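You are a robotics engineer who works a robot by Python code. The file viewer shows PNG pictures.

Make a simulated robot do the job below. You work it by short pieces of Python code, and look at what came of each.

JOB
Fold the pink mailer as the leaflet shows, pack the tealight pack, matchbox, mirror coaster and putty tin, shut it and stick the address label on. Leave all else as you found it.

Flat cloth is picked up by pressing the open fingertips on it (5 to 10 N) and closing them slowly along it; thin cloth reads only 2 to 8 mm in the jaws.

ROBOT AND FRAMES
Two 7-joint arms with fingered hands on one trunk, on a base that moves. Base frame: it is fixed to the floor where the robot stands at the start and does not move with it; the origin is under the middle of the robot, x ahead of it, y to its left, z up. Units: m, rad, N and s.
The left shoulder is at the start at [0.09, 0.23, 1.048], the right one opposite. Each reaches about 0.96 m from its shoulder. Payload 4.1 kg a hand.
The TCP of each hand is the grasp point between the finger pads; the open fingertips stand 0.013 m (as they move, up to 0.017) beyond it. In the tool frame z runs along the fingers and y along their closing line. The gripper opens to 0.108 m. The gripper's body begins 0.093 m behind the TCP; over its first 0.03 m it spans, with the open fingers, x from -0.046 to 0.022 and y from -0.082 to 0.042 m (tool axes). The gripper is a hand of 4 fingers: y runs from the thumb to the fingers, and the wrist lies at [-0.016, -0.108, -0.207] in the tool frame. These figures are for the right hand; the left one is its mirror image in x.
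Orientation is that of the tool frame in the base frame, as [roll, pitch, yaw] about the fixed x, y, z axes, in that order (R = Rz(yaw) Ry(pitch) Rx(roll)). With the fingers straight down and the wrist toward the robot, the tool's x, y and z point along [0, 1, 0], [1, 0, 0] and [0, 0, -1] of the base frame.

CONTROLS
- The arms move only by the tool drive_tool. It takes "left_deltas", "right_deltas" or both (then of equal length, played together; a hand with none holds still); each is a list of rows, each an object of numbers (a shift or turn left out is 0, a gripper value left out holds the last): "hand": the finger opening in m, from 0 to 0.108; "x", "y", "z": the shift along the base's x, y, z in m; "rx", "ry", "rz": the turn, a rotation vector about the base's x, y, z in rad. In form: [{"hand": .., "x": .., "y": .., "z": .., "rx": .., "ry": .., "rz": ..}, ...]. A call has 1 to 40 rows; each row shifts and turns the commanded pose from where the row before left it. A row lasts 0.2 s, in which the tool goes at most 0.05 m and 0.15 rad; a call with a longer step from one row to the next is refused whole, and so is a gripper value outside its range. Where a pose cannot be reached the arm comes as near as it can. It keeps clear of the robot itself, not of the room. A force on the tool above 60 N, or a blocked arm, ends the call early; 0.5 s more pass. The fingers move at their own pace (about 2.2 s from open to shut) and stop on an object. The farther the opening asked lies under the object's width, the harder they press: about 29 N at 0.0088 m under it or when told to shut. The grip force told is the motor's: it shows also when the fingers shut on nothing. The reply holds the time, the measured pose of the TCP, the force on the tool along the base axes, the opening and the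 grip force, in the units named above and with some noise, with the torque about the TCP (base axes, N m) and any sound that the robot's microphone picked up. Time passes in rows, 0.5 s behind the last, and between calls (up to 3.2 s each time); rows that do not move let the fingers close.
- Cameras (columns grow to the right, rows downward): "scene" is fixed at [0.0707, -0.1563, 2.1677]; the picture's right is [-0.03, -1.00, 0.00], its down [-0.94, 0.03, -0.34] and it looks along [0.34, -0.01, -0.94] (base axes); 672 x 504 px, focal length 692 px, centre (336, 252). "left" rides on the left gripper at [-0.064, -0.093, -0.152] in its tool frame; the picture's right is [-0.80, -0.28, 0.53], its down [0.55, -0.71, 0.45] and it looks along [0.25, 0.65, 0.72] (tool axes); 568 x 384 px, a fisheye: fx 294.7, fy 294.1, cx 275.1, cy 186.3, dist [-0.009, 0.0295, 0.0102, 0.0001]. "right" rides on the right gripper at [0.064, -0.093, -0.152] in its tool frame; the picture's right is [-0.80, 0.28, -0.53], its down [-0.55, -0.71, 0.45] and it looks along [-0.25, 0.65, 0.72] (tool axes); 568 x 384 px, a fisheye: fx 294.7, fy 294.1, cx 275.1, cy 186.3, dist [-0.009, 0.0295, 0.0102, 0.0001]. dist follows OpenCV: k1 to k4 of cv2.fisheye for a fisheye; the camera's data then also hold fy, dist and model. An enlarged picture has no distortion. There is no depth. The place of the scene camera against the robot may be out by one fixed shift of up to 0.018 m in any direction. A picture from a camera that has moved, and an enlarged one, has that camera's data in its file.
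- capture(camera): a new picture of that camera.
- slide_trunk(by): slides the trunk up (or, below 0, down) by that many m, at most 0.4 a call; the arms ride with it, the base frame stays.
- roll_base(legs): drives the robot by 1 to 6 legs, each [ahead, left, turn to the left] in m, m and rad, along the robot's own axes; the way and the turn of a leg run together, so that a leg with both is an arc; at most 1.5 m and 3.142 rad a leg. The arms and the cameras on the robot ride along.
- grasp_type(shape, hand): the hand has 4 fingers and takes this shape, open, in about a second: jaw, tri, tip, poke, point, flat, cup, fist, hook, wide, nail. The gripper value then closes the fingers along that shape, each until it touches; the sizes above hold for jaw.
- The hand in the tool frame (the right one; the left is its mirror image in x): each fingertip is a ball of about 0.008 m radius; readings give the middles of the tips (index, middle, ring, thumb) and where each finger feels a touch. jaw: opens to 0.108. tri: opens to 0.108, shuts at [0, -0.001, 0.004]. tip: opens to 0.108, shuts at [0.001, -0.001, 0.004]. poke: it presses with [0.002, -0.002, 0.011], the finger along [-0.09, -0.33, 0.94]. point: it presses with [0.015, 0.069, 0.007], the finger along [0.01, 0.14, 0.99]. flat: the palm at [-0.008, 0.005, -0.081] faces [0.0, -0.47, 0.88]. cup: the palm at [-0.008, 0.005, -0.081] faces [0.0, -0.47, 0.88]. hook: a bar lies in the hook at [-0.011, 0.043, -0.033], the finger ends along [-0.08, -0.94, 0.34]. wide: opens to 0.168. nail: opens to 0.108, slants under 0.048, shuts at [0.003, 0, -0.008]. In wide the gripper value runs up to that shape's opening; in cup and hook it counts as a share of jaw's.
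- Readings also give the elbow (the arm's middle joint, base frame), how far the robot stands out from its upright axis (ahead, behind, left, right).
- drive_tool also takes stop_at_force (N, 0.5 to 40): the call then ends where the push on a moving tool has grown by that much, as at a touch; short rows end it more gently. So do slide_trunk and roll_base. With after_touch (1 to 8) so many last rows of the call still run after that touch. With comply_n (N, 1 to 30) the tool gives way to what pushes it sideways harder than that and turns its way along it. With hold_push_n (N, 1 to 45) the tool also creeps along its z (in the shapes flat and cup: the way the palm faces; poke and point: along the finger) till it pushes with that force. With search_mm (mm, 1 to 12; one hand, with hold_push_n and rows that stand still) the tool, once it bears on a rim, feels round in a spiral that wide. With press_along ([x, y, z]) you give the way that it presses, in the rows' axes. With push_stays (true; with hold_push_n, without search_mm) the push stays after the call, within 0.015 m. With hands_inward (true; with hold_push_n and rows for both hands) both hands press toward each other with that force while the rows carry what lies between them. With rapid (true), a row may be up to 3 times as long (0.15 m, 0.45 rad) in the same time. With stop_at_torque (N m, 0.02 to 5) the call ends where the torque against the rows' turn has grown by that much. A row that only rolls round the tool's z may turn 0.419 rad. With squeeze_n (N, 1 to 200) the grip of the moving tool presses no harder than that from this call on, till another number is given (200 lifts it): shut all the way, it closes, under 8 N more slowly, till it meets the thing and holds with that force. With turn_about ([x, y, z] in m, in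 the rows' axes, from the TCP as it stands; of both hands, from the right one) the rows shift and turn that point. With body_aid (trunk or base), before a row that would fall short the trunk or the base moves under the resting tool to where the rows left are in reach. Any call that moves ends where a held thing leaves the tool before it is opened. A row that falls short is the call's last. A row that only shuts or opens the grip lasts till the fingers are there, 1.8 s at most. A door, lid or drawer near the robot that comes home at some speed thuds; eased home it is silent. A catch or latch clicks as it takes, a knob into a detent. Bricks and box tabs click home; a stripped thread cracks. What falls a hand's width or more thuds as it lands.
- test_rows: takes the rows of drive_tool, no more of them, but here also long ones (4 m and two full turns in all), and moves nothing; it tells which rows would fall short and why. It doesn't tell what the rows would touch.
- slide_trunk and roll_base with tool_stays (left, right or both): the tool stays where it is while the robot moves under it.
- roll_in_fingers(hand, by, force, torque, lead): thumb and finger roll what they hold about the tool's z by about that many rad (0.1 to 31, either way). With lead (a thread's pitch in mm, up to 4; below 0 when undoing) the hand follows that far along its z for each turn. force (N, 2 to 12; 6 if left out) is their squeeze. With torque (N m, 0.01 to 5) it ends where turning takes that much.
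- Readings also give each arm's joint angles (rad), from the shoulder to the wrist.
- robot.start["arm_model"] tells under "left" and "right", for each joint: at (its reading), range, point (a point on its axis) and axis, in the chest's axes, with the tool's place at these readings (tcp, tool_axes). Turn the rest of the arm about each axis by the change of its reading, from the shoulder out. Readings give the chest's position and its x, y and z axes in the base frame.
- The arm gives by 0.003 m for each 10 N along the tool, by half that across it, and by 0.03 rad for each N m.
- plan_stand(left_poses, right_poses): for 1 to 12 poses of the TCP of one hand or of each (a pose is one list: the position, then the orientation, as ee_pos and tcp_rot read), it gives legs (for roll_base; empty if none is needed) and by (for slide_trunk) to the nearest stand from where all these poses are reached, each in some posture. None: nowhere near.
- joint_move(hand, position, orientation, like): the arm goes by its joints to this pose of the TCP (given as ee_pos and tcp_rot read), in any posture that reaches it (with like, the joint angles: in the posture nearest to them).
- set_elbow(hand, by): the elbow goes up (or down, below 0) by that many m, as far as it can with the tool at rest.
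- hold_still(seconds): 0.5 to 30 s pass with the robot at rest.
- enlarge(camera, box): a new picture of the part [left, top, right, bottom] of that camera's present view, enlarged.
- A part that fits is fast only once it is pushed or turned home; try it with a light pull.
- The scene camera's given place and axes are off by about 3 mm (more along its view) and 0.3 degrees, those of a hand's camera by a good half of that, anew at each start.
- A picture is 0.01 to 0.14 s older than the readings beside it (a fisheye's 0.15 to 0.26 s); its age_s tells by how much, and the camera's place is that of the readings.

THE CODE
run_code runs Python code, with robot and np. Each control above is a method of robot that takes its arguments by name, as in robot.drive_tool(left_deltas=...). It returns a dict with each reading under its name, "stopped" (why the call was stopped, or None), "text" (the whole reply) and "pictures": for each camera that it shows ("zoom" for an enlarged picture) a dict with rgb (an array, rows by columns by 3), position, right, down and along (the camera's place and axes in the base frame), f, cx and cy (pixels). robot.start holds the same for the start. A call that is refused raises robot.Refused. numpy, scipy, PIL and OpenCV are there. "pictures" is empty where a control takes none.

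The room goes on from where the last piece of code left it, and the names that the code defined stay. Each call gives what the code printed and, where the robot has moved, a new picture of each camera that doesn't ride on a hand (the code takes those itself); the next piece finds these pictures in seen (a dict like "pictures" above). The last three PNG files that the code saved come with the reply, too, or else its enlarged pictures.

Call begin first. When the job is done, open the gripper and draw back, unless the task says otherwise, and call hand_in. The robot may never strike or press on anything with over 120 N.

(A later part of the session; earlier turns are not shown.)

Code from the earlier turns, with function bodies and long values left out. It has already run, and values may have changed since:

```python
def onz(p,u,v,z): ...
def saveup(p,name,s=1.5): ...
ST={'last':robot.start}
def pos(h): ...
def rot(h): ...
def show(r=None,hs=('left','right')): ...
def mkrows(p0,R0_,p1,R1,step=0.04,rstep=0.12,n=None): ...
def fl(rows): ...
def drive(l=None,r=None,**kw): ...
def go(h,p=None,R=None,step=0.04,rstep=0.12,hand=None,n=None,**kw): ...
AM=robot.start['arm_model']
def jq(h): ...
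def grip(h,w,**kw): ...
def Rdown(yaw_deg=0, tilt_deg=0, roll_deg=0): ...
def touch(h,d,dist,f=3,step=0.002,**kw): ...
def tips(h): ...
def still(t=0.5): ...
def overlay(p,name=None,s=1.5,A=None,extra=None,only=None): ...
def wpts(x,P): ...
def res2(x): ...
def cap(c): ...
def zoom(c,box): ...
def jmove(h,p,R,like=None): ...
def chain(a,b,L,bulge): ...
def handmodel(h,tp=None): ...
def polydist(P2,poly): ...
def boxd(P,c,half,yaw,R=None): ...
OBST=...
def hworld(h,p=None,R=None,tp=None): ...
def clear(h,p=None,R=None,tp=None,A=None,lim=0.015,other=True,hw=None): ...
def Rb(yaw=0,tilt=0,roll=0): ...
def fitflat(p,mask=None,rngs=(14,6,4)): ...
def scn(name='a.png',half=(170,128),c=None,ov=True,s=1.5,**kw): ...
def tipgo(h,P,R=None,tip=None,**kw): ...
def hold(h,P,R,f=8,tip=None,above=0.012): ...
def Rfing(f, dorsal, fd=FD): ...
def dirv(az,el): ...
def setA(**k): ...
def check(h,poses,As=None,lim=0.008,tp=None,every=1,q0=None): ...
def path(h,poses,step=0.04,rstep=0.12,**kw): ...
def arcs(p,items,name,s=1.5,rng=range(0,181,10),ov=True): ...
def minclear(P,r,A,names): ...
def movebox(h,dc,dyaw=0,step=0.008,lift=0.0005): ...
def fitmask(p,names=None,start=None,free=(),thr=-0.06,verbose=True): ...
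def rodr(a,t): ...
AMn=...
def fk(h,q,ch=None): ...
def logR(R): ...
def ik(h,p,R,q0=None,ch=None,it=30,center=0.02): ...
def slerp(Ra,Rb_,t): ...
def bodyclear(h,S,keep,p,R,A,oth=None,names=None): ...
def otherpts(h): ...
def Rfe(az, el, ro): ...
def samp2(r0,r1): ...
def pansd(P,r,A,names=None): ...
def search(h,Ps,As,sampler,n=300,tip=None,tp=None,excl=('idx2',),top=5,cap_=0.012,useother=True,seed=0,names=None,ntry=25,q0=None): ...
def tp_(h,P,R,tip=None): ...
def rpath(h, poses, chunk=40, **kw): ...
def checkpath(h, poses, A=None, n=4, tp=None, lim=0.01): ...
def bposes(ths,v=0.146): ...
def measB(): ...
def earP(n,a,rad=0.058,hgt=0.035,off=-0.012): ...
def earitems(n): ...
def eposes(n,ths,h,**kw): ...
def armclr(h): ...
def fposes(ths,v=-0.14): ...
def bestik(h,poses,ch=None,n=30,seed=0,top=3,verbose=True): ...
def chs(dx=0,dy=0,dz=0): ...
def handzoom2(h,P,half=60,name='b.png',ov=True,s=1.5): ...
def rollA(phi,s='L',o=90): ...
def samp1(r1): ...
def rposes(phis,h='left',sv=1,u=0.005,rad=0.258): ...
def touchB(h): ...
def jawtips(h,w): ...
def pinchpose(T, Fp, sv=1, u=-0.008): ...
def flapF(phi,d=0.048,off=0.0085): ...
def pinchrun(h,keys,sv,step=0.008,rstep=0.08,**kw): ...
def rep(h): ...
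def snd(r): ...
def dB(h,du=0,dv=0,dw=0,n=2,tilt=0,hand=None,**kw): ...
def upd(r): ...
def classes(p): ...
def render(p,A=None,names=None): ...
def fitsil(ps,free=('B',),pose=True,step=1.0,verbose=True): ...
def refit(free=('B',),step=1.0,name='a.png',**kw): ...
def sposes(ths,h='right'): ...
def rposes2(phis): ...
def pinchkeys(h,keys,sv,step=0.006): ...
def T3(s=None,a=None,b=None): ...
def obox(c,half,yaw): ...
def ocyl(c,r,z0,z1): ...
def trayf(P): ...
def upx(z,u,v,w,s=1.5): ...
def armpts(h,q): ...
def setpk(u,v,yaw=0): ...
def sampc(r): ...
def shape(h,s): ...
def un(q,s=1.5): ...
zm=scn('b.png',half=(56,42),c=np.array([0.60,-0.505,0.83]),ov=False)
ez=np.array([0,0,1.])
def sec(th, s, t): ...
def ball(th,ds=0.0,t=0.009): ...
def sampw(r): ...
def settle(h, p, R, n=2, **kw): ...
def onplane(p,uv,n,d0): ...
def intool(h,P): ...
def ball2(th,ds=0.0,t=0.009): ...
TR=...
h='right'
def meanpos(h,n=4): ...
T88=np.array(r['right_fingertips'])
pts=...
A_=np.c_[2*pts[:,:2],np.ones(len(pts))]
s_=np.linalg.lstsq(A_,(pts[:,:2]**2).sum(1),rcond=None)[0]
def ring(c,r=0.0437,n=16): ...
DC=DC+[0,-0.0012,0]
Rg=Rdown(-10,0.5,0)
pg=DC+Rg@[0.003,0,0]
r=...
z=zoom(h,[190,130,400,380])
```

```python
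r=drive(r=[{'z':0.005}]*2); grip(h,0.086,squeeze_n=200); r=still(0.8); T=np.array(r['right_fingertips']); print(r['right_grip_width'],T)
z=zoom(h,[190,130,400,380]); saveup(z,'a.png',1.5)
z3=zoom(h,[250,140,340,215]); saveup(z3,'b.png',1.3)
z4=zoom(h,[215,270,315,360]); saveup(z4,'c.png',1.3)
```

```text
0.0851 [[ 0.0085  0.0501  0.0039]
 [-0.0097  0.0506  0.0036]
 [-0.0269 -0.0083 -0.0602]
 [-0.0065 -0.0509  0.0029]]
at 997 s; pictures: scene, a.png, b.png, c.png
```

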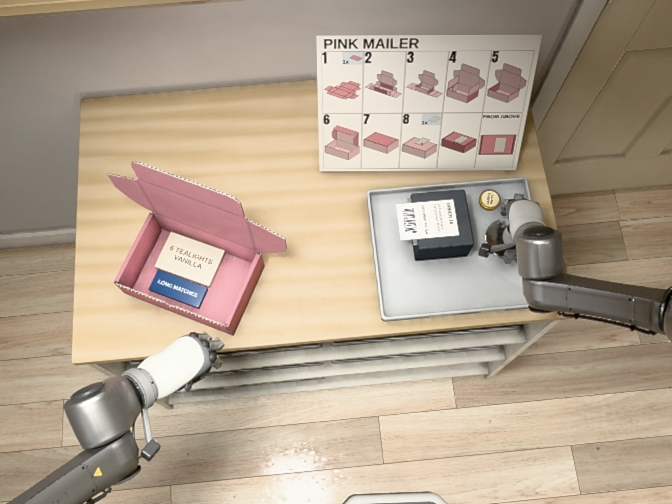

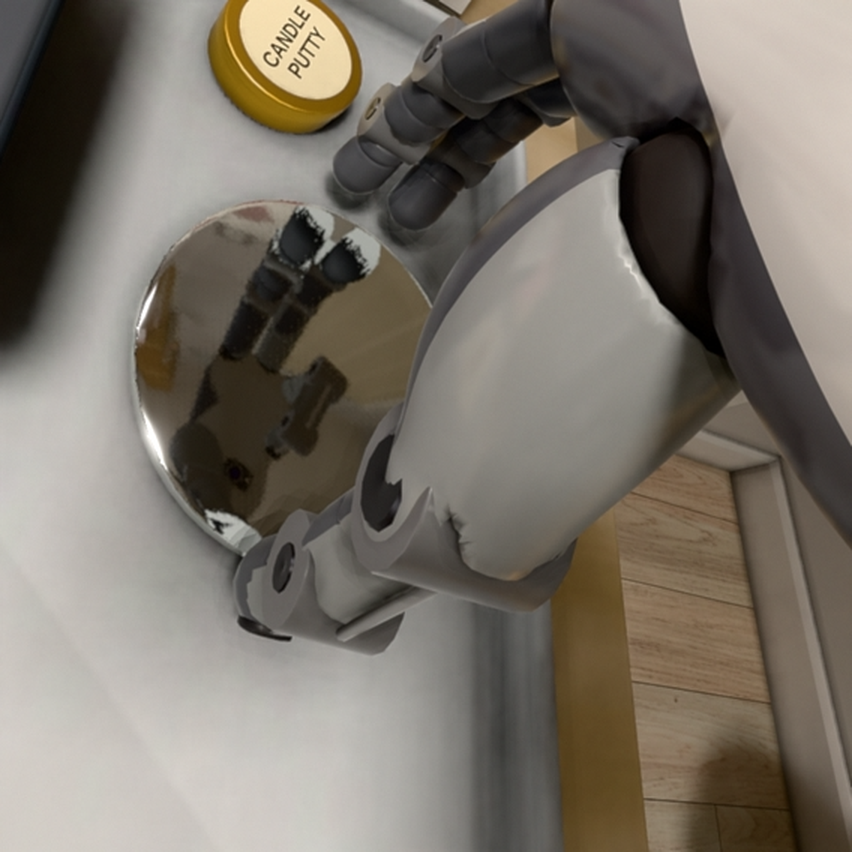

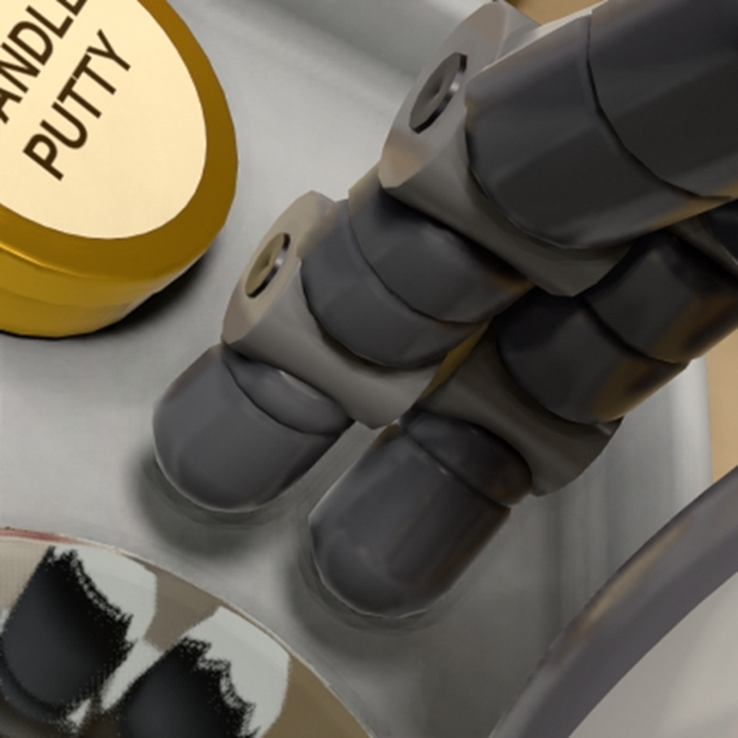

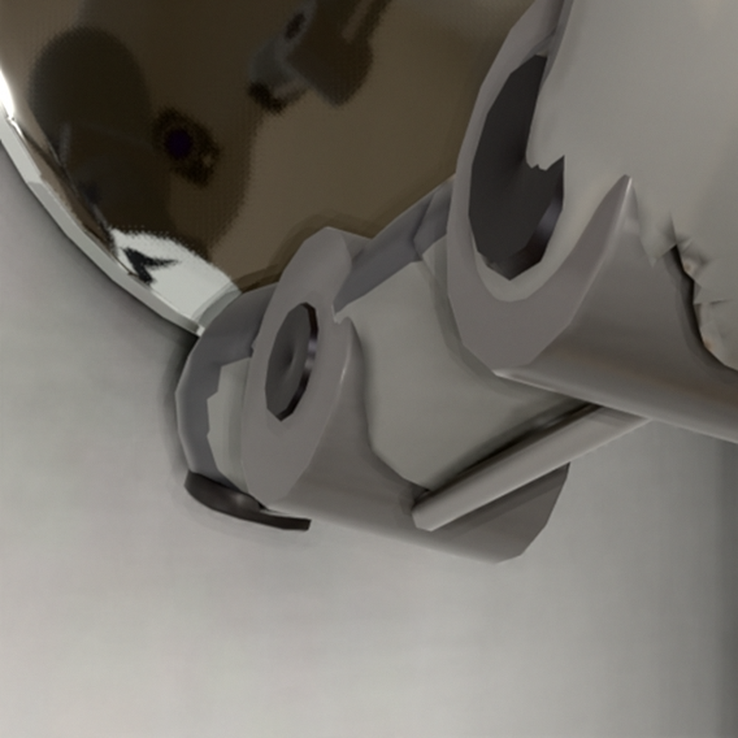

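```python
R_=rot(h)
for nm_,zz,q,xs in [('idxDIP',z3,(267,265),(0.016,0.018,0.020)),('idxPIP',z3,(438,92),(0.017,0.019,0.021)),('idxtip',z3,(228,440),(0.0085,)),('thDIP',z4,(290,362),(0.002,0.005,0.008)),('thMCP',z4,(515,165),(0.008,0.012,0.016)),('thnail0',z4,(186,487),(-0.002,0.002)),('thnail1',z4,(308,525),(-0.006,-0.002))]:
    print(nm_,[intool(h,onplane(zz,un(q,1.3),R_[:,0],R_[:,0]@pos(h)+xx)) for xx in xs])
```

```text
idxDIP [array([ 0.016 ,  0.0543, -0.0095]), array([ 0.018 ,  0.0481, -0.0154]), array([ 0.02  ,  0.0419, -0.0213])]
idxPIP [array([ 0.017 ,  0.0545, -0.0358]), array([ 0.019 ,  0.0481, -0.0407]), array([ 0.021 ,  0.0418, -0.0456])]
idxtip [array([0.0085, 0.047 , 0.0042])]
thDIP [array([ 0.002 , -0.0544, -0.0147]), array([ 0.005 , -0.0563, -0.0213]), array([ 0.008 , -0.0582, -0.0279])]
thMCP [array([ 0.008 , -0.0487, -0.05  ]), array([ 0.012 , -0.0519, -0.0572]), array([ 0.016 , -0.0551, -0.0644])]
thnail0 [array([-0.002 , -0.0604,  0.0053]), array([ 0.002 , -0.0625, -0.0041])]
thnail1 [array([-0.006 , -0.0622, -0.0092]), array([-0.002 , -0.064 , -0.0173])]
at 997 s; pictures: none, as the robot has not moved
```

```python
tw=(TR['BR']-TR['FR']); tw/=np.linalg.norm(tw); nw=np.array([-tw[1],tw[0],0])  # along the right wall, and inward
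DT=TR['FR']+tw*0.077+nw*(0.0437+0.003); DT[2]=0.826; print(DT,np.degrees(np.arctan2(tw[1],tw[0])))
grip(h,0.099); r=settle(h,np.array([0.5705,-0.5128,0.843]),Rg,step=0.006)
r=touch(h,[0,0,-1],0.008,f=2,step=0.001)
r=drive(r=[{'hand':0.085}]+[{'x':0}]*3,hold_push_n=1.5,press_along=[0,0,-1]); show(r,[h])
p0=pos(h).copy(); c0=p0+rot(h)@[-0.003,0,0]; d=(DT-c0); d[2]=0; print(d)
r=drive(r=[dict(x=d[0]/14,y=d[1]/14)]*14,hold_push_n=1.0,press_along=[0,0,-1]); show(r,[h])
grip(h,0.098); r=drive(r=[{'z':0.01}]*2+[{'z':0.03}]*2); 
pq=cap(h); overlay(pq,'a.png',2,extra=ring(DT+[0,0,0.005]),only=['base'])
```

```text
[ 0.5048 -0.532   0.826 ] 3.9599478851560215
t 1003.4 stopped: None
  right p [0.5698, -0.513, 0.8375] rpy [3.132, 0.0, 1.393] F [-0.3, 0.3, 2.2] w 0.0851 gf 0.0
  > right_touch: [-, [-0.0127, 0.0489, 0.0114], -, -]
[-0.0644 -0.0161  0.    ]
t 1006.7 stopped: None
  right p [0.5073, -0.5294, 0.838] rpy [3.134, 0.0, 1.393] F [0.6, 0.1, 0.0] w 0.0855 gf 0.1
  > right_touch: [-, [-0.0109, 0.0465, 0.01], -, -]
at 1009 s; pictures: scene, a.png
```

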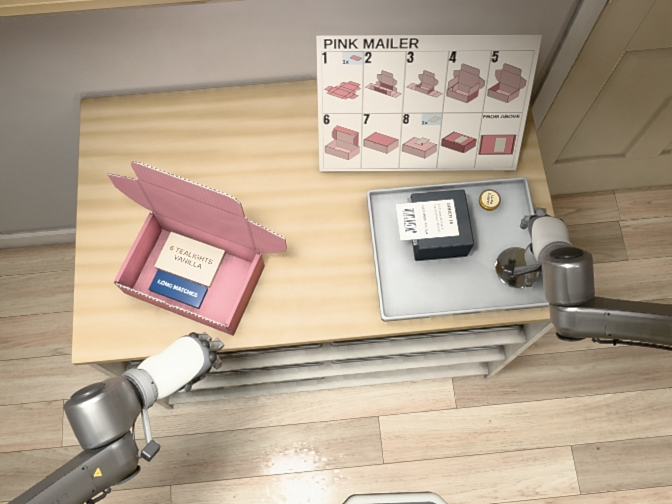

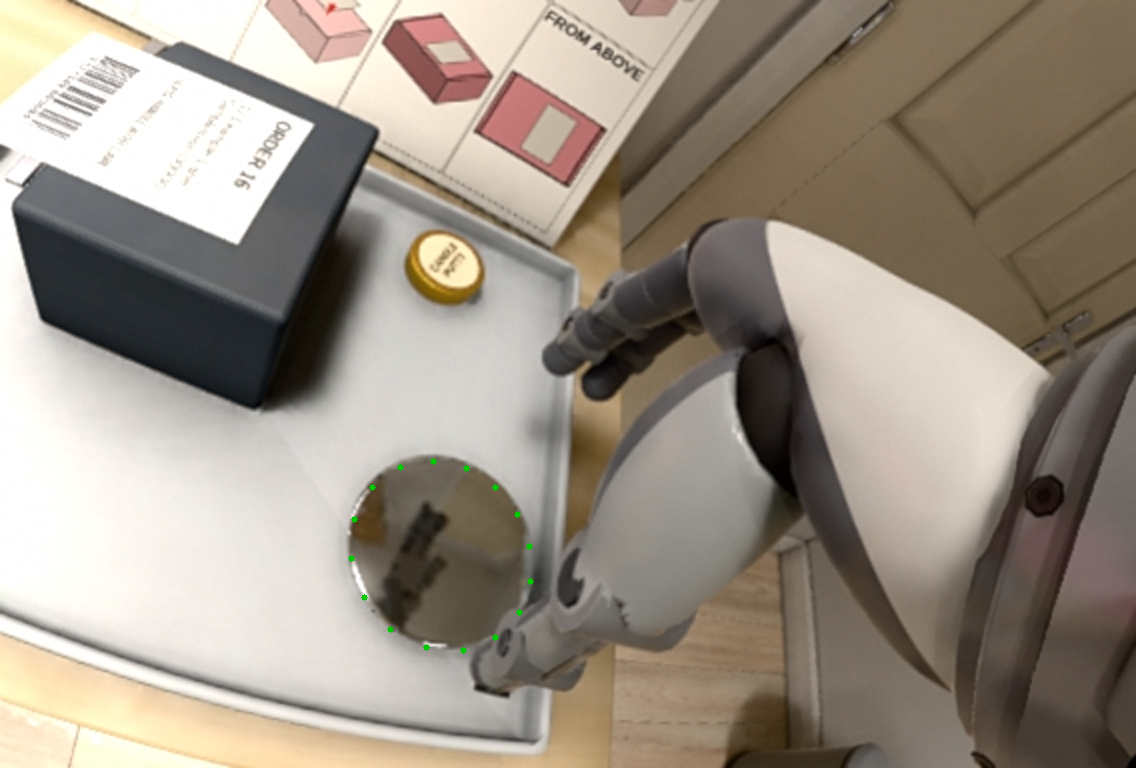

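```python
DC=np.array([0.507,-0.5315,0.826]); RD=0.0434
PV=TR['FR']+tw*((DC-TR['FR'])@tw); PV[2]=0.826   # pivot at the wall's foot
print(PV,(DC-PV)@nw-RD)
def dpt(th,s,t,a=0.0):
    th=np.radians(th); return PV+nw*(0.005*np.sin(th)+s*np.cos(th)-t*np.sin(th))+ez*(s*np.sin(th)+t*np.cos(th))+tw*a
TH=30
RgR=Rdown(4,0,TH); pgR=dpt(TH,RD,0.0025)-RgR@[-0.003,0,-0.003]
T98=np.array([[0.0084,0.0567,0.0039],[-0.0091,0.0571,0.0043],[-0.0269,-0.0074,-0.0589],[-0.0078,-0.0567,0.0025]])
print(pgR,clear('right',pgR,RgR,T98,lim=0.02,other=False)); print((T98@RgR.T+pgR))
check('right',[(pgR-RgR[:,2]*0.06,RgR),(pgR,RgR)],tp=T98)
HR=hworld('right',pgR,RgR,T98)
print(ST['last']['left_fingertips'])
for hd,tl,ro in [(94,-50,0),(110,-50,0),(125,-50,0),(110,-45,15),(110,-50,-15)]:
    R=Rdown(hd,tl,ro); P0=dpt(0,2*RD+0.012,0.0075); P1=dpt(TH,2*RD+0.0065,0.001)
    P_,r_,nm=hworld('left',*tp_('left',P1,R)); D=np.linalg.norm(P_[:,None]-HR[0],axis=2)-r_[:,None]-HR[1]
    print(hd,tl,ro,clear('left',*tp_('left',P0,R),lim=0.02,other=False),clear('left',*tp_('left',P1,R),lim=0.02,other=False),round(D.min(),3))
    bestik('left',[tp_('left',P0+[0,0,0.1],R),tp_('left',P0,R),tp_('left',P1,R)],n=20,top=2)
```

```text
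[ 0.5103 -0.5785  0.826 ] 0.0036684102352050885
[ 0.5073 -0.5356  0.8488] {'tray': (6, 'mid2'), 'table': (12, 'mid2')}
[[ 0.5632 -0.5225  0.8496]
 [ 0.5646 -0.5374  0.8405]
 [ 0.5036 -0.5888  0.8863]
 [ 0.4511 -0.5451  0.8427]]
0  mg0.83@3 {}
1  mg0.92@4 {'tray': (6, 'mid2')}
[[-0.0033, -0.0001, 0.0031], [0.0108, -0.0051, -0.0512], [0.0267, -0.0065, -0.059], [-0.0057, -0.0031, -0.0439]]
94 -50 0 {'tray': (0, 'idx2'), 'disp': (11, 'palm'), 'table': (6, 'idx2')} {'disp': (12, 'palm')} 0.052
  mg 0.43 arm 0.102 [ 1.58  0.16 -1.86  0.76 -0.98  0.99 -0.78] [ 1.43  0.04 -1.72  0.54 -1.15  1.03 -0.84]
  mg 0.36 arm 0.102 [ 1.13 -0.02 -0.5   0.78 -2.39  1.56 -0.83] [ 1.22 -0.02 -0.92  0.53 -1.99  1.28 -0.84]
110 -50 0 {'tray': (0, 'idx2'), 'table': (6, 'idx2')} {} 0.052
  mg 0.46 arm 0.112 [ 1.53  0.18 -1.67  0.84 -1.28  1.01 -0.34] [ 1.41  0.06 -1.61  0.65 -1.37  1.01 -0.42]
  mg 0.15 arm 0.112 [ 0.96 -0.18 -0.55  1.15  0.53 -1.72  2.86] [ 0.94 -0.25 -0.53  0.96  0.45 -1.56  2.79]
125 -50 0 {'tray': (0, 'idx2'), 'table': (6, 'idx2')} {} 0.052
  mg 0.45 arm 0.121 [ 1.6   0.16 -1.8   0.89 -1.23  0.93 -0.  ] [ 1.45  0.05 -1.69  0.71 -1.38  0.96 -0.06]
  mg 0.38 arm 0.121 [ 1.08 -0.02 -0.58  0.95 -2.47  1.56 -0.16] [ 1.22  0.01 -1.05  0.72 -2.05  1.23 -0.1 ]
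110 -45 15 {'tray': (0, 'idx2'), 'disp': (14, 'th0'), 'table': (5, 'idx2')} {} 0.052
  mg 0.22 arm 0.098 [ 1.71  0.02 -1.91  0.79  2.42 -1.11  2.76] [ 1.44 -0.12 -1.45  0.52  1.85 -1.28  2.75]
  mg 0.14 arm 0.098 [ 1.2  -0.12 -0.63  0.83  0.98 -1.71  2.86] [ 1.3  -0.18 -0.9   0.5   1.25 -1.45  2.74]
110 -50 -15 {'tray': (-2, 'mid0'), 'table': (3, 'mid0')} {} 0.052
  mg 0.47 arm 0.132 [ 1.63  0.17 -1.81  1.01 -1.53  0.88 -0.03] [ 1.48  0.07 -1.72  0.85 -1.67  0.9  -0.08]
  mg 0.34 arm 0.132 [ 1.78  0.16 -2.03  1.45  1.43 -0.72 -2.6 ] [ 1.57  0.09 -1.93  1.29  1.28 -0.81 -2.66]
at 1009 s; pictures: none, as the robot has not moved
```

```python
OBST['mir']=ocyl(DC,RD,0.826,0.831)
RL=Rdown(110,-50,2); P0=dpt(0,2*RD+0.004+0.016,0.0075)
pw=pgR-RgR[:,2]*0.085
if checkpath('right',[(pw,RgR)],lim=0.02): r=go('right',pw,RgR); show(r,['right'])
PL=[(np.array([0.33,-0.08,1.0]),Rdown(0,0,0)),(np.array([0.38,-0.24,1.0]),Rdown(55,-25,0)),tp_('left',np.array([0.44,-0.40,0.97]),Rdown(100,-45,0)),tp_('left',P0+[0,0,0.07],RL),tp_('left',P0+[0,0,0.02],RL)]
ok=checkpath('left',PL,lim=0.03)
if ok:
    r=path('left',PL,step=0.03,rstep=0.1); show(r); print(jq('left'),armclr('left'))
    saveup(cap('right'),'a.png',2)
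```

```text
path right {} margin 0.65 arm 0.212  
t 1010.7 stopped: None
  right p [0.5121, -0.579, 0.9202] rpy [3.14, -0.523, 1.644] F [-0.2, -0.1, 0.9] w 0.0985 gf 0.1
path left {'tray': (20, 'idx2', 4), 'table': (26, 'idx2', 4), 'mir': (20, 'idx2', 4)} margin 0.03 arm 0.115 IK fails at [0, 2]
at 1011 s; pictures: scene
```

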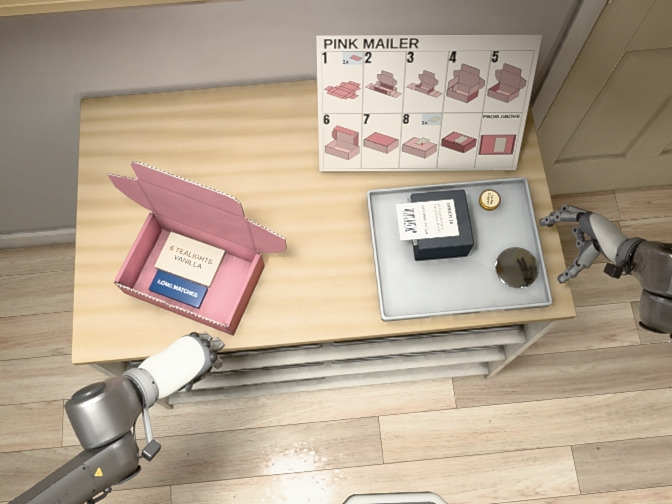

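```python
print(jq('left'),AM['left']['range'])
def trace(h,poses,q0=None,p0=None,R0=None):
    q=jq(h) if q0 is None else q0; p0=pos(h) if p0 is None else p0; R0=rot(h) if R0 is None else R0; rg=AMn[h][5]
    for p,R in poses:
        k=max(1,int(max(np.linalg.norm(p-p0)/0.02,np.linalg.norm(logR(R@R0.T))/0.12))); worst=0; mg=9
        for t in np.arange(1,k+1)/k:
            q,ep,er=ik(h,p0+(p-p0)*t,slerp(R0,R,t),q); worst=max(worst,ep+0.1*er); mg=min(mg,np.minimum(q-rg[:,0],rg[:,1]-q).min())
        print(np.round(p,3),np.round(q,2),'err %.3f mg %.2f'%(worst,mg)); p0,R0=p,R
    return q
trace('left',PL)
print()
PL2=[(np.array([0.33,-0.15,1.0]),Rdown(-60,15,0)),(np.array([0.42,-0.36,1.0]),Rdown(-60,15,0)),(np.array([0.44,-0.40,1.0]),Rdown(20,0,-20)),tp_('left',np.array([0.46,-0.43,0.98]),Rdown(110,-35,0)),tp_('left',P0+[0,0,0.07],RL),tp_('left',P0+[0,0,0.02],RL)]
trace('left',PL2)
print(robot.test_rows(left_deltas=fl(mkrows(pos('left'),rot('left'),*PL2[0],0.3,1.0)+mkrows(*PL2[0],*PL2[1],0.3,1.0)+mkrows(*PL2[1],*PL2[2],0.3,1.0)+mkrows(*PL2[2],*PL2[3],0.3,1.0)+mkrows(*PL2[3],*PL2[4],0.3,1.0)))['text'])
```

```text
[ 0.599  1.768 -1.328  2.229  0.592  0.168  0.586] [[-1.15192, 2.96706], [-0.40143, 2.56563], [-2.56563, 2.56563], [0.03491, 2.51327], [-2.86234, 2.86234], [-2.00713, 2.00713], [-3.00197, 3.00197]]
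[ 0.33 -0.08  1.  ] [ 0.8   1.19 -1.12  2.48  0.54 -1.47  1.5 ] err 0.020 mg 0.03
[ 0.38 -0.24  1.  ] [ 1.46  0.77 -1.48  2.06  1.38 -1.53  2.55] err 0.000 mg 0.03
[ 0.437 -0.399  0.973] [ 0.93  0.15 -0.75  1.65  0.89 -1.92  2.97] err 0.009 mg 0.03
[ 0.5   -0.471  0.906] [ 0.94 -0.16 -0.56  1.12  0.56 -1.68  2.83] err 0.000 mg 0.04
[ 0.5   -0.471  0.856] [ 0.89 -0.21 -0.53  1.01  0.48 -1.58  2.76] err 0.000 mg 0.19

[ 0.33 -0.15  1.  ] [ 1.19  1.37 -1.71  2.32  0.41 -0.25  0.91] err 0.000 mg 0.20
[ 0.42 -0.36  1.  ] [ 1.22  0.76 -1.45  1.99  0.65 -0.6   0.83] err 0.000 mg 0.21
[ 0.44 -0.4   1.  ] [ 1.04  0.31 -1.16  1.86  0.37 -1.69  1.96] err 0.000 mg 0.31
[ 0.457 -0.43   0.983] [ 1.03 -0.09 -0.65  1.35  0.68 -1.98  2.97] err 0.041 mg 0.03
[ 0.5   -0.471  0.906] [ 0.92 -0.21 -0.47  1.1   0.47 -1.7   2.78] err 0.015 mg 0.03
[ 0.5   -0.471  0.856] [ 0.88 -0.23 -0.49  1.    0.43 -1.58  2.73] err 0.000 mg 0.17
left hand would fall short: row 6 (row 6: joint 6, 7 at its end (1 is at the shoulder); short by 0.003 m and 0.157 rad; another posture of the arm reaches the last pose; with body_aid the robot looks for a place from which the rows are in reach)
left fingertips at the last pose, as now bent (base frame): [[0.504, -0.472, 0.903], [0.48, -0.44, 0.942], [0.462, -0.441, 0.95], [0.496, -0.438, 0.936]]
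at 1011 s; pictures: scene
```

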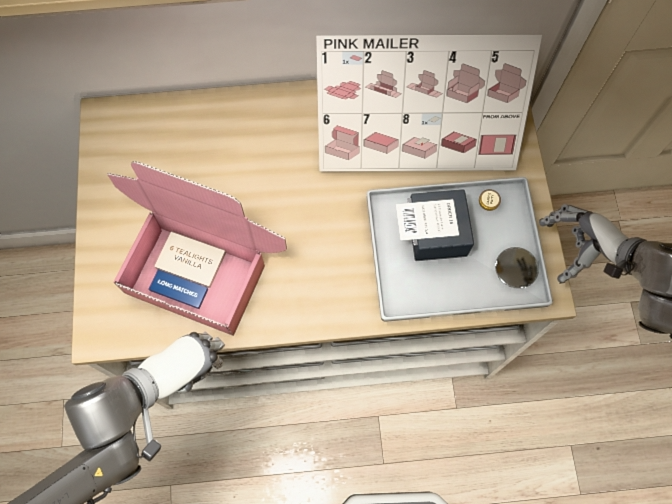

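```python
def jcheck(h,q0,q1,n=14,A=None,tp=None):
    oth=otherpts(h); w={}; am=1; zs=[]
    for t in np.linspace(0,1,n):
        q=q0+(q1-q0)*t; p,R=fk(h,q)[:2]; zs.append(p)
        for k,v in clear(h,p,R,tp,A,0.06).items():
            if k not in w or v[0]<w[k][0]: w[k]=v
        Pa,ra=armpts(h,q); am=min(am,min((f(Pa)-ra).min() for f in OBST.values()),pansd(Pa,ra,A),(np.linalg.norm(Pa[:,None]-oth[0],axis=2)-ra[:,None]-oth[1]).min())
    zs=np.array(zs); print('joint way',w,'arm %.3f'%am,'box',np.round(zs.min(0),2),np.round(zs.max(0),2)); return w,am
pA=[(np.array([0.33,-0.15,1.02]),Rdown(-70,20,0)),(np.array([0.38,-0.38,1.06]),Rdown(-90,35,0))]
checkpath('left',pA,lim=0.04); qa=trace('left',pA)
pB=tp_('left',np.array([0.42,-0.40,1.05]),RL); qb,ep,er=ik('left',*pB,np.array([1.53,0.18,-1.67,1.2,-1.28,1.01,-0.34])); print(qb,ep,er)
jcheck('left',qa,qb); trace('left',PL[-2:],qb,*pB)
```

```text
path left {} margin 0.29 arm 0.127  
[ 0.33 -0.15  1.02] [ 1.25  1.39 -1.77  2.12 -0.23  0.16  1.46] err 0.000 mg 0.29
[ 0.38 -0.38  1.06] [ 1.22  0.8  -1.48  1.7  -0.25  0.39  1.49] err 0.000 mg 0.42
[ 1.6798  0.5697 -1.6175  1.473  -1.3036  1.0619 -0.0603] 4.668112736298398e-08 3.147316921639236e-07
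joint way {} arm 0.127 box [ 0.37 -0.41  1.05] [ 0.42 -0.38  1.06]
[ 0.5   -0.471  0.906] [ 1.41  0.18 -1.52  0.8  -1.43  1.08 -0.38] err 0.000 mg 0.58
[ 0.5   -0.471  0.856] [ 1.34  0.12 -1.51  0.69 -1.46  1.04 -0.45] err 0.000 mg 0.52
at 1011 s; pictures: none, as the robot has not moved
```

```python
r=path('left',pA,step=0.04); r=jmove('left',*pB,like=qb); show(r,['left']); print(jq('left'))
if checkpath('left',PL[-2:],lim=0.03):
    r=path('left',PL[-2:],step=0.02); r=still(0.6); show(r,['left']); print(jq('left'),armclr('left'),r['left_fingertips'],tips('left')[0]-P0)
    saveup(cap('right'),'a.png',2); saveup(cap('left'),'b.png',2)
```

```text
t 1016.9 stopped: None
  left p [0.4172, -0.4003, 1.0527] rpy [-2.271, -0.031, -2.789] F [-0.1, 0.1, -1.3] w 0.0 gf 0.0
[ 1.679  0.581 -1.609  1.496 -1.318  1.063 -0.044]
path left {'tray': (20, 'idx2', 1), 'table': (26, 'idx2', 1), 'mir': (20, 'idx2', 1)} margin 0.53 arm 0.126  
t 1020.6 stopped: None
  left p [0.5003, -0.471, 0.8558] rpy [-2.266, -0.041, -2.795] F [-0.9, -0.1, 0.8] w 0.0 gf 0.1
[ 1.384  0.14  -1.646  0.731 -1.318  0.972 -0.445] ('disp', 0.127) [[-0.0033, -0.0001, 0.0031], [0.0108, -0.0051, -0.0512], [0.0267, -0.0065, -0.059], [-0.0057, -0.0031, -0.0439]] [ 0.0013 -0.0003  0.0203]
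at 1021 s; pictures: scene, a.png, b.png
```

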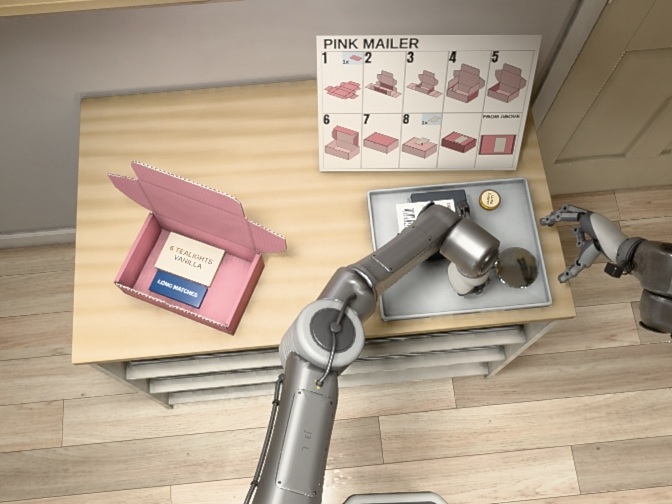

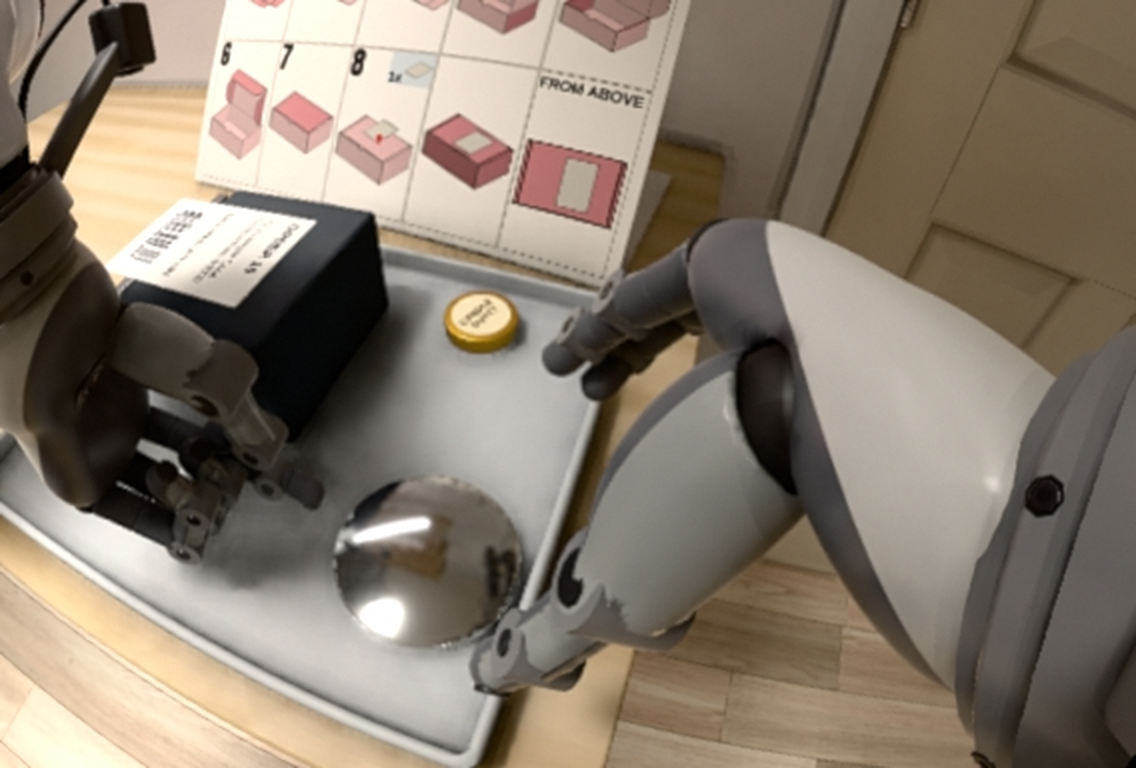

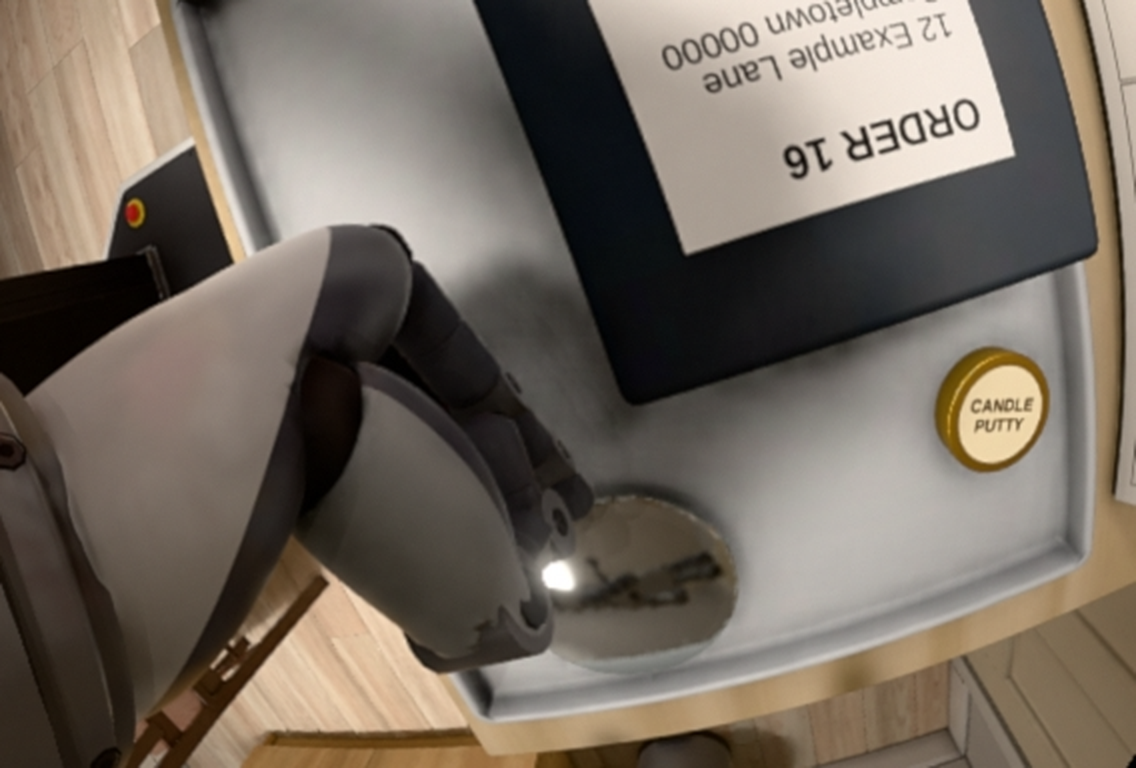

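```python
h='left'
def dco(P): P=np.array(P); d=P-PV; return np.round([d@tw,d@nw,d[2]],4)
r=tipgo(h,P0+[0,0,0.006],RL,step=0.005); r=touch(h,[0,0,-1],0.010,f=2,step=0.001)
r=drive(l=[{'z':0}]*4,hold_push_n=2.5,press_along=[0,0,-1]); r=still(0.5); print(dco(tips(h)[0]),r['left_mean force'],r.get('left_touch'),r['left_fingertips'][0])
for k in range(8):
    s=0.004 if k<2 else 0.002
    r=drive(l=[dict(x=-nw[0]*s/2,y=-nw[1]*s/2)]*2); r=still(0.5); F=np.array(r['left_mean force']); print(dco(tips(h)[0]),'Fn %.1f Fz %.1f'%(F@nw,F[2]),r.get('left_touch')[0] if r.get('left_touch') else None)
    if F@nw>2.6: break
zr=handzoom2('right',dpt(0,0.075,0.005),50,'a.png',ov=False)
```

```text
[0.0009 0.106  0.0126] [-0.6, -0.53, 2.93] [None, [0.0117, 0.0417, -0.0259], None, None] [-0.0033, -0.0001, 0.0031]
[0.0028 0.1024 0.0116] Fn 1.2 Fz 3.8 None
[0.0005 0.0967 0.0137] Fn 0.5 Fz 1.1 None
[0.0001 0.0985 0.0115] Fn 0.8 Fz 1.3 None
[0.0007 0.0948 0.0131] Fn 1.1 Fz 1.3 None
[0.002  0.091  0.0129] Fn 1.4 Fz 2.0 None
[0.001  0.0925 0.0117] Fn 4.2 Fz 3.2 [-0.0007, 0.0031, 0.0114]
at 1032 s; pictures: scene, a.png
```

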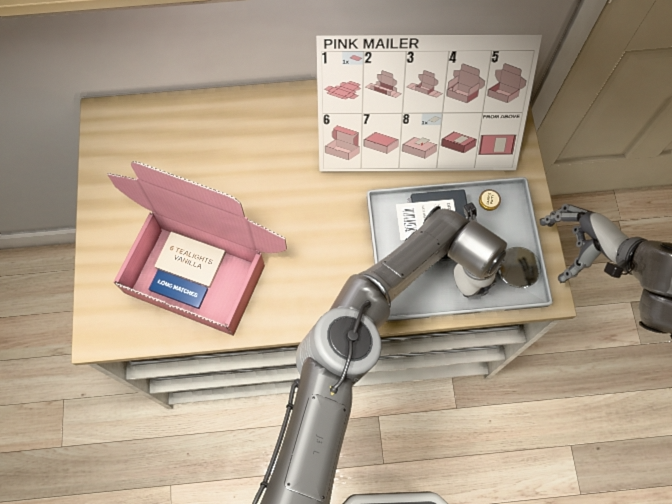

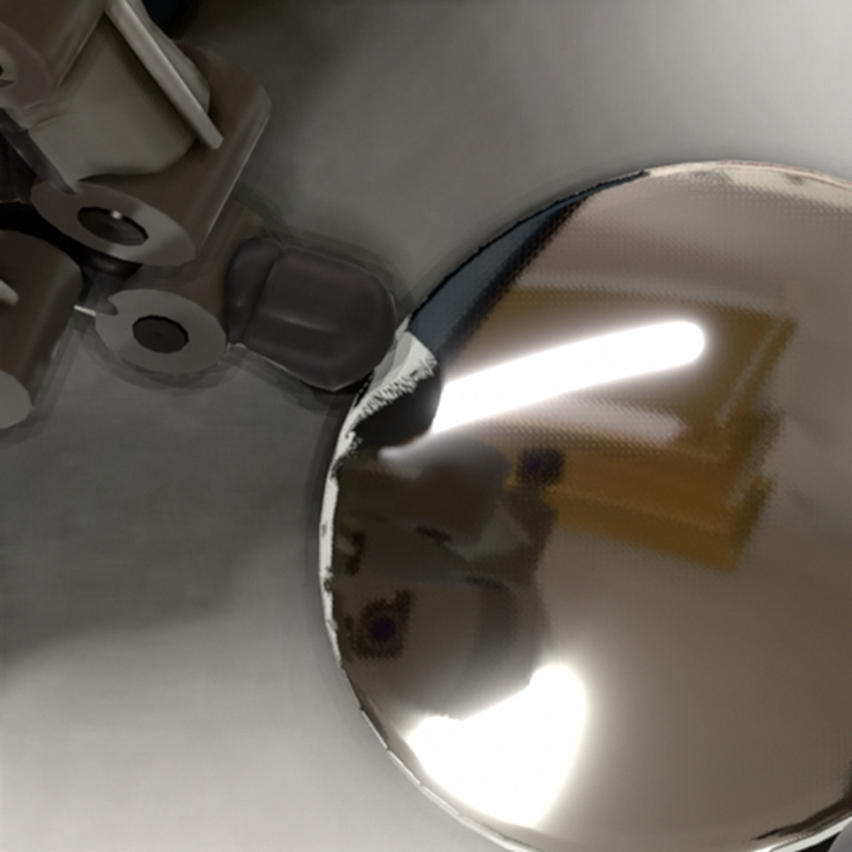

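```python
pa=[float(a) for a in -nw]
r=drive(l=[{'z':0.0}]+[{'z':0.002}]*5,hold_push_n=3,press_along=pa,push_stays=True); 
def rl():
    r=ST['last']; F=np.array(r.get('left_mean force',r['left_contact_force'])); print(r['time_s'],dco(pos('left')+rot('left')@np.array([-0.0033,0,0.0031])),'Fn %.1f Fz %.1f'%(F@nw,F[2]),r.get('left_touch'),r['stopped'])
rl(); zr=handzoom2('right',dpt(0,0.075,0.005),50,'a.png',ov=False)
for k in range(4): r=still(1.5); rl()
zr=handzoom2('right',dpt(0,0.075,0.005),50,'b.png',ov=False)
```

```text
1033.7 [0.0008 0.0885 0.0216] Fn -0.3 Fz -0.2 None None
1035.2 [0.0018 0.0836 0.0217] Fn 0.0 Fz 0.1 None None
1036.7 [0.0013 0.0803 0.0216] Fn 0.0 Fz -0.1 None None
1038.2 [0.0018 0.075  0.0216] Fn -0.0 Fz 0.1 None None
1039.7 [0.002  0.0753 0.0217] Fn 0.2 Fz -0.1 None None
at 1040 s; pictures: scene, a.png, b.png
```

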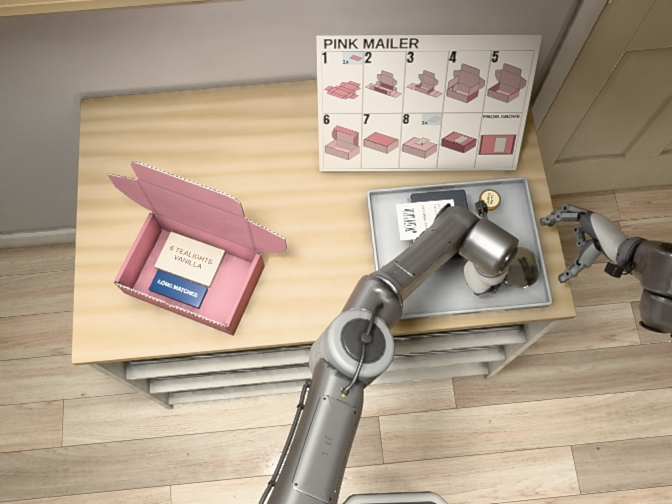

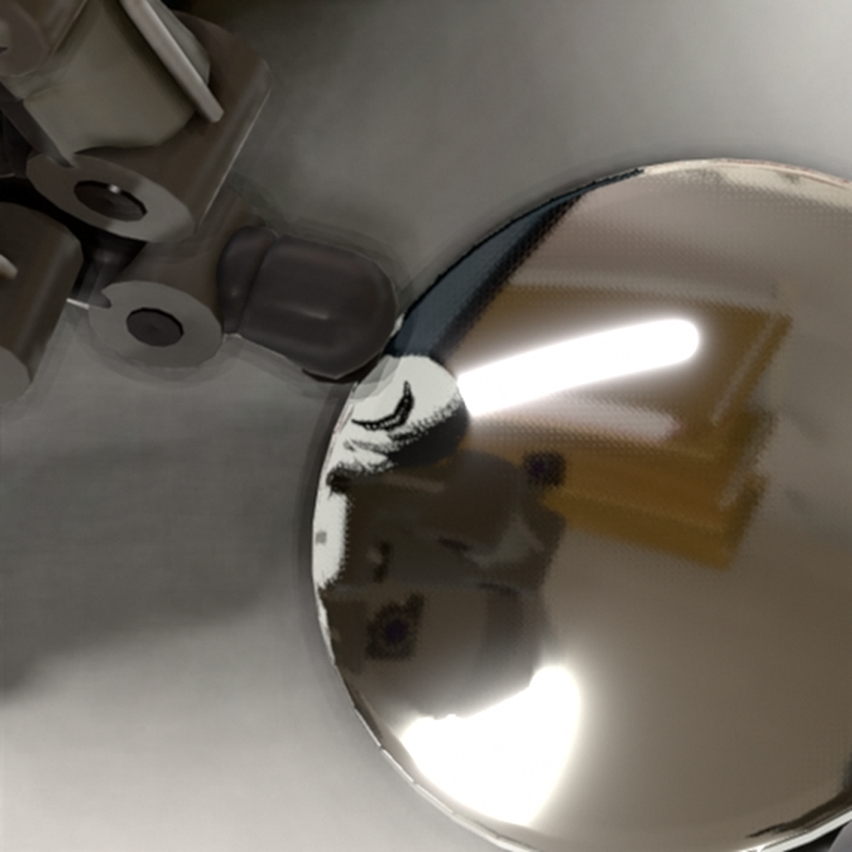

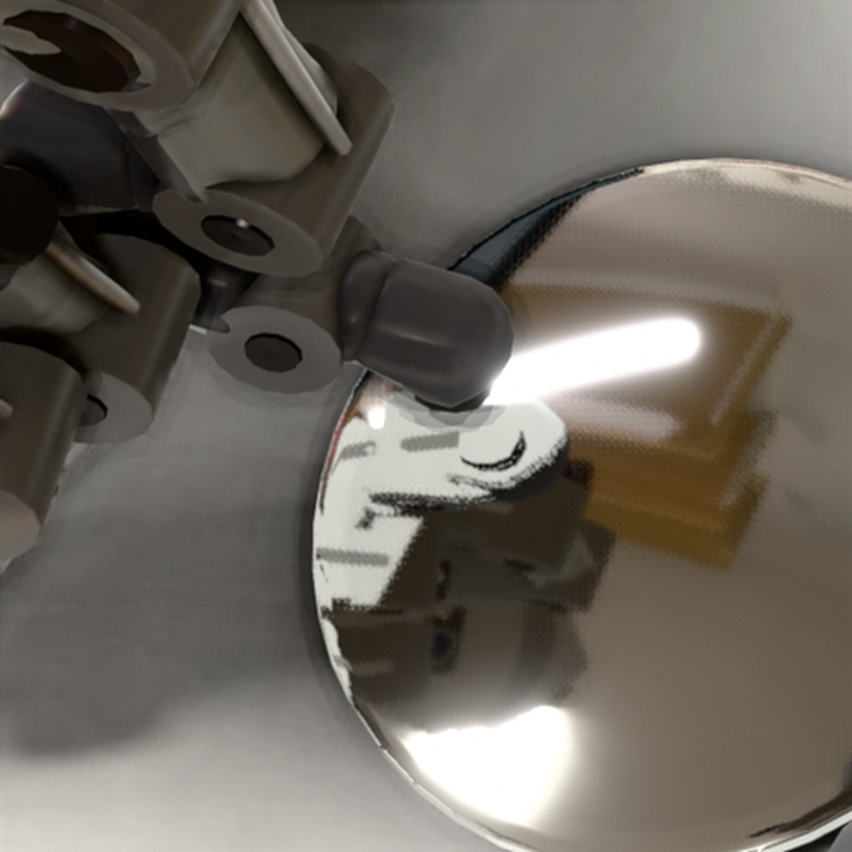

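```python
r=drive(l=[dict(x=nw[0]*0.01,y=nw[1]*0.01,z=0.01)]*3); r=go('left',*PL[-2],step=0.02)
for hd,tl,ro in [(-86,28,0),(-70,30,0),(-60,30,0),(-70,30,-10),(-70,35,0)]:
    R=Rdown(hd,tl,ro); P0=dpt(0,2*RD+0.016,0.0085); P1=dpt(TH,2*RD,0)+nw*0.007
    P_,r_,nm=hworld('left',*tp_('left',P1,R)); D=np.linalg.norm(P_[:,None]-HR[0],axis=2)-r_[:,None]-HR[1]
    print(hd,tl,ro,clear('left',*tp_('left',P0,R),lim=0.025,other=False),clear('left',*tp_('left',P1,R),lim=0.02,other=False),round(D.min(),3))
    o=bestik('left',[tp_('left',P0+[0,0,0.1],R),tp_('left',P0,R),tp_('left',P1,R)],n=12,top=2)
    Pa,ra=armpts('left',o[0][4]); print('   arm',min((round(float((f(Pa)-ra).min()),3),k) for k,f in OBST.items()))
```

```text
-86 28 0 {'tray': (0, 'idx2'), 'disp': (-1, 'ring2'), 'label': (16, 'wrist'), 'table': (6, 'idx2'), 'peel': (10, 'wrist'), 'mir': (5, 'idx2')} {} 0.046
  mg 0.55 arm 0.017 [ 1.4   0.34 -1.92  1.06  0.47  0.52  1.02] [ 1.25  0.18 -1.86  0.74  0.29  0.63  1.09]
  mg 0.52 arm 0.017 [ 1.13  0.31 -1.05  1.17  1.93 -0.66 -0.94] [ 1.03  0.12 -0.87  0.93  1.81 -0.77 -1.12]
   arm (0.043, 'label')
-70 30 0 {'tray': (0, 'idx2'), 'disp': (7, 'ring2'), 'table': (6, 'idx2'), 'mir': (5, 'idx2')} {} 0.051
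  mg 0.71 arm 0.046 [ 1.17  0.43 -1.47  1.42  0.94 -0.11  0.34] [ 1.14  0.31 -1.56  1.23  0.98  0.02  0.28]
  mg 0.60 arm 0.046 [ 1.1   0.37 -1.36  1.1  -0.68  0.26  1.83] [ 0.98  0.22 -1.28  0.9  -0.65  0.33  1.62]
   arm (0.078, 'disp')
-60 30 0 {'tray': (0, 'idx2'), 'disp': (12, 'ring1'), 'table': (6, 'idx2'), 'mir': (5, 'idx2')} {} 0.052
  mg 0.67 arm 0.063 [ 1.1   0.41 -1.46  1.38  0.09 -0.19  1.18] [ 0.99  0.28 -1.41  1.18  0.03 -0.1   1.1 ]
  mg 0.29 arm 0.063 [ 1.43  0.41 -1.72  1.16 -1.92 -0.08 -2.72] [ 1.34  0.29 -1.7   1.   -2.19 -0.11 -2.52]
   arm (0.068, 'tray')
-70 30 -10 {'tray': (0, 'idx2'), 'disp': (-1, 'ring2'), 'label': (12, 'palm'), 'table': (6, 'idx2'), 'peel': (18, 'wrist'), 'mir': (5, 'idx2')} {'disp': (13, 'ring2')} 0.049
  mg 0.66 arm 0.032 [ 1.28  0.41 -1.7   1.27  0.58  0.17  0.99] [ 1.19  0.27 -1.72  1.04  0.54  0.27  0.99]
  mg 0.61 arm 0.032 [ 1.04  0.36 -1.11  1.37  1.51 -0.41 -0.28] [ 0.97  0.22 -1.04  1.16  1.63 -0.45 -0.57]
   arm (0.064, 'disp')
-70 35 0 {'tray': (0, 'idx2'), 'disp': (7, 'ring2'), 'table': (6, 'idx2'), 'mir': (5, 'idx2')} {'disp': (19, 'ring2')} 0.052
  mg 0.71 arm 0.043 [ 1.01  0.39 -1.2   1.45  1.21 -0.23 -0.14] [ 1.15  0.32 -1.56  1.26  1.35  0.1  -0.09]
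  mg 0.64 arm 0.043 [ 1.08  0.4  -1.44  1.23 -0.02  0.14  1.2 ] [ 0.98  0.26 -1.4   1.01 -0.05  0.23  1.1 ]
   arm (0.068, 'disp')
at 1042 s; pictures: scene
```

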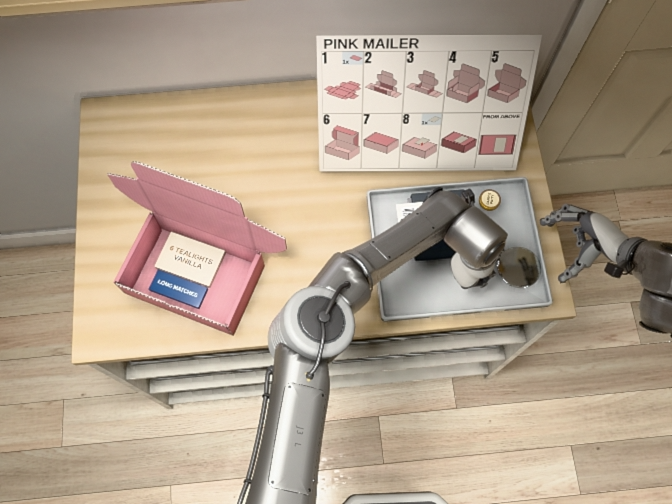

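```python
RL=Rdown(-68,32,6); P0=dpt(0,2*RD+0.020,0.0085)
print(clear('left',*tp_('left',P0,RL),lim=0.025), RL@np.array([0.09,-0.33,0.94]))
r=go('left',*pB,step=0.03); jcheck('left',jq('left'),qa)
r=jmove('left',*pA[-1],like=qa)
PL=[tp_('left',np.array([0.46,-0.45,0.95]),RL),tp_('left',P0+[0,0,0.06],RL),tp_('left',P0+[0,0,0.008],RL)]
if checkpath('left',PL,lim=0.03):
    r=path('left',PL[:2],step=0.03); print(armclr('left')); r=path('left',PL[2:],step=0.01,stop_at_force=4)
    r=touch(h,[0,0,-1],0.012,f=2,step=0.001); r=drive(l=[{'z':0}]*4,hold_push_n=1.5,press_along=[0,0,-1]); r=still(0.5); rl(); print(r['left_fingertips'],armclr('left'))
    saveup(cap('right'),'a.png',2); zl_=handzoom2('left',dpt(0,0.08,0.005),50,'b.png',ov=False)
```

```text
{'tray': (1, 'idx2'), 'disp': (11, 'ring1'), 'table': (6, 'idx2'), 'mir': (9, 'idx2')} [ 0.259  -0.1308 -0.9573]
joint way {} arm 0.127 box [ 0.37 -0.41  1.05] [ 0.41 -0.38  1.06]
path left {'disp': (11, 'ring1', 2), 'tray': (9, 'idx2', 2), 'table': (14, 'idx2', 2), 'mir': (12, 'idx2', 2)} margin 0.68 arm 0.030  
('tray', 0.08)
1055.1 [0.0003 0.1073 0.006 ] Fn -0.2 Fz 1.5 [[-0.003, -0.0034, 0.009], None, None, None] None
[[-0.002, 0.0013, 0.0031], [0.0102, -0.0038, -0.051], [0.0267, -0.0065, -0.059], [-0.0062, -0.0026, -0.044]] ('tray', 0.022)
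at 1055 s; pictures: scene, a.png, b.png
```

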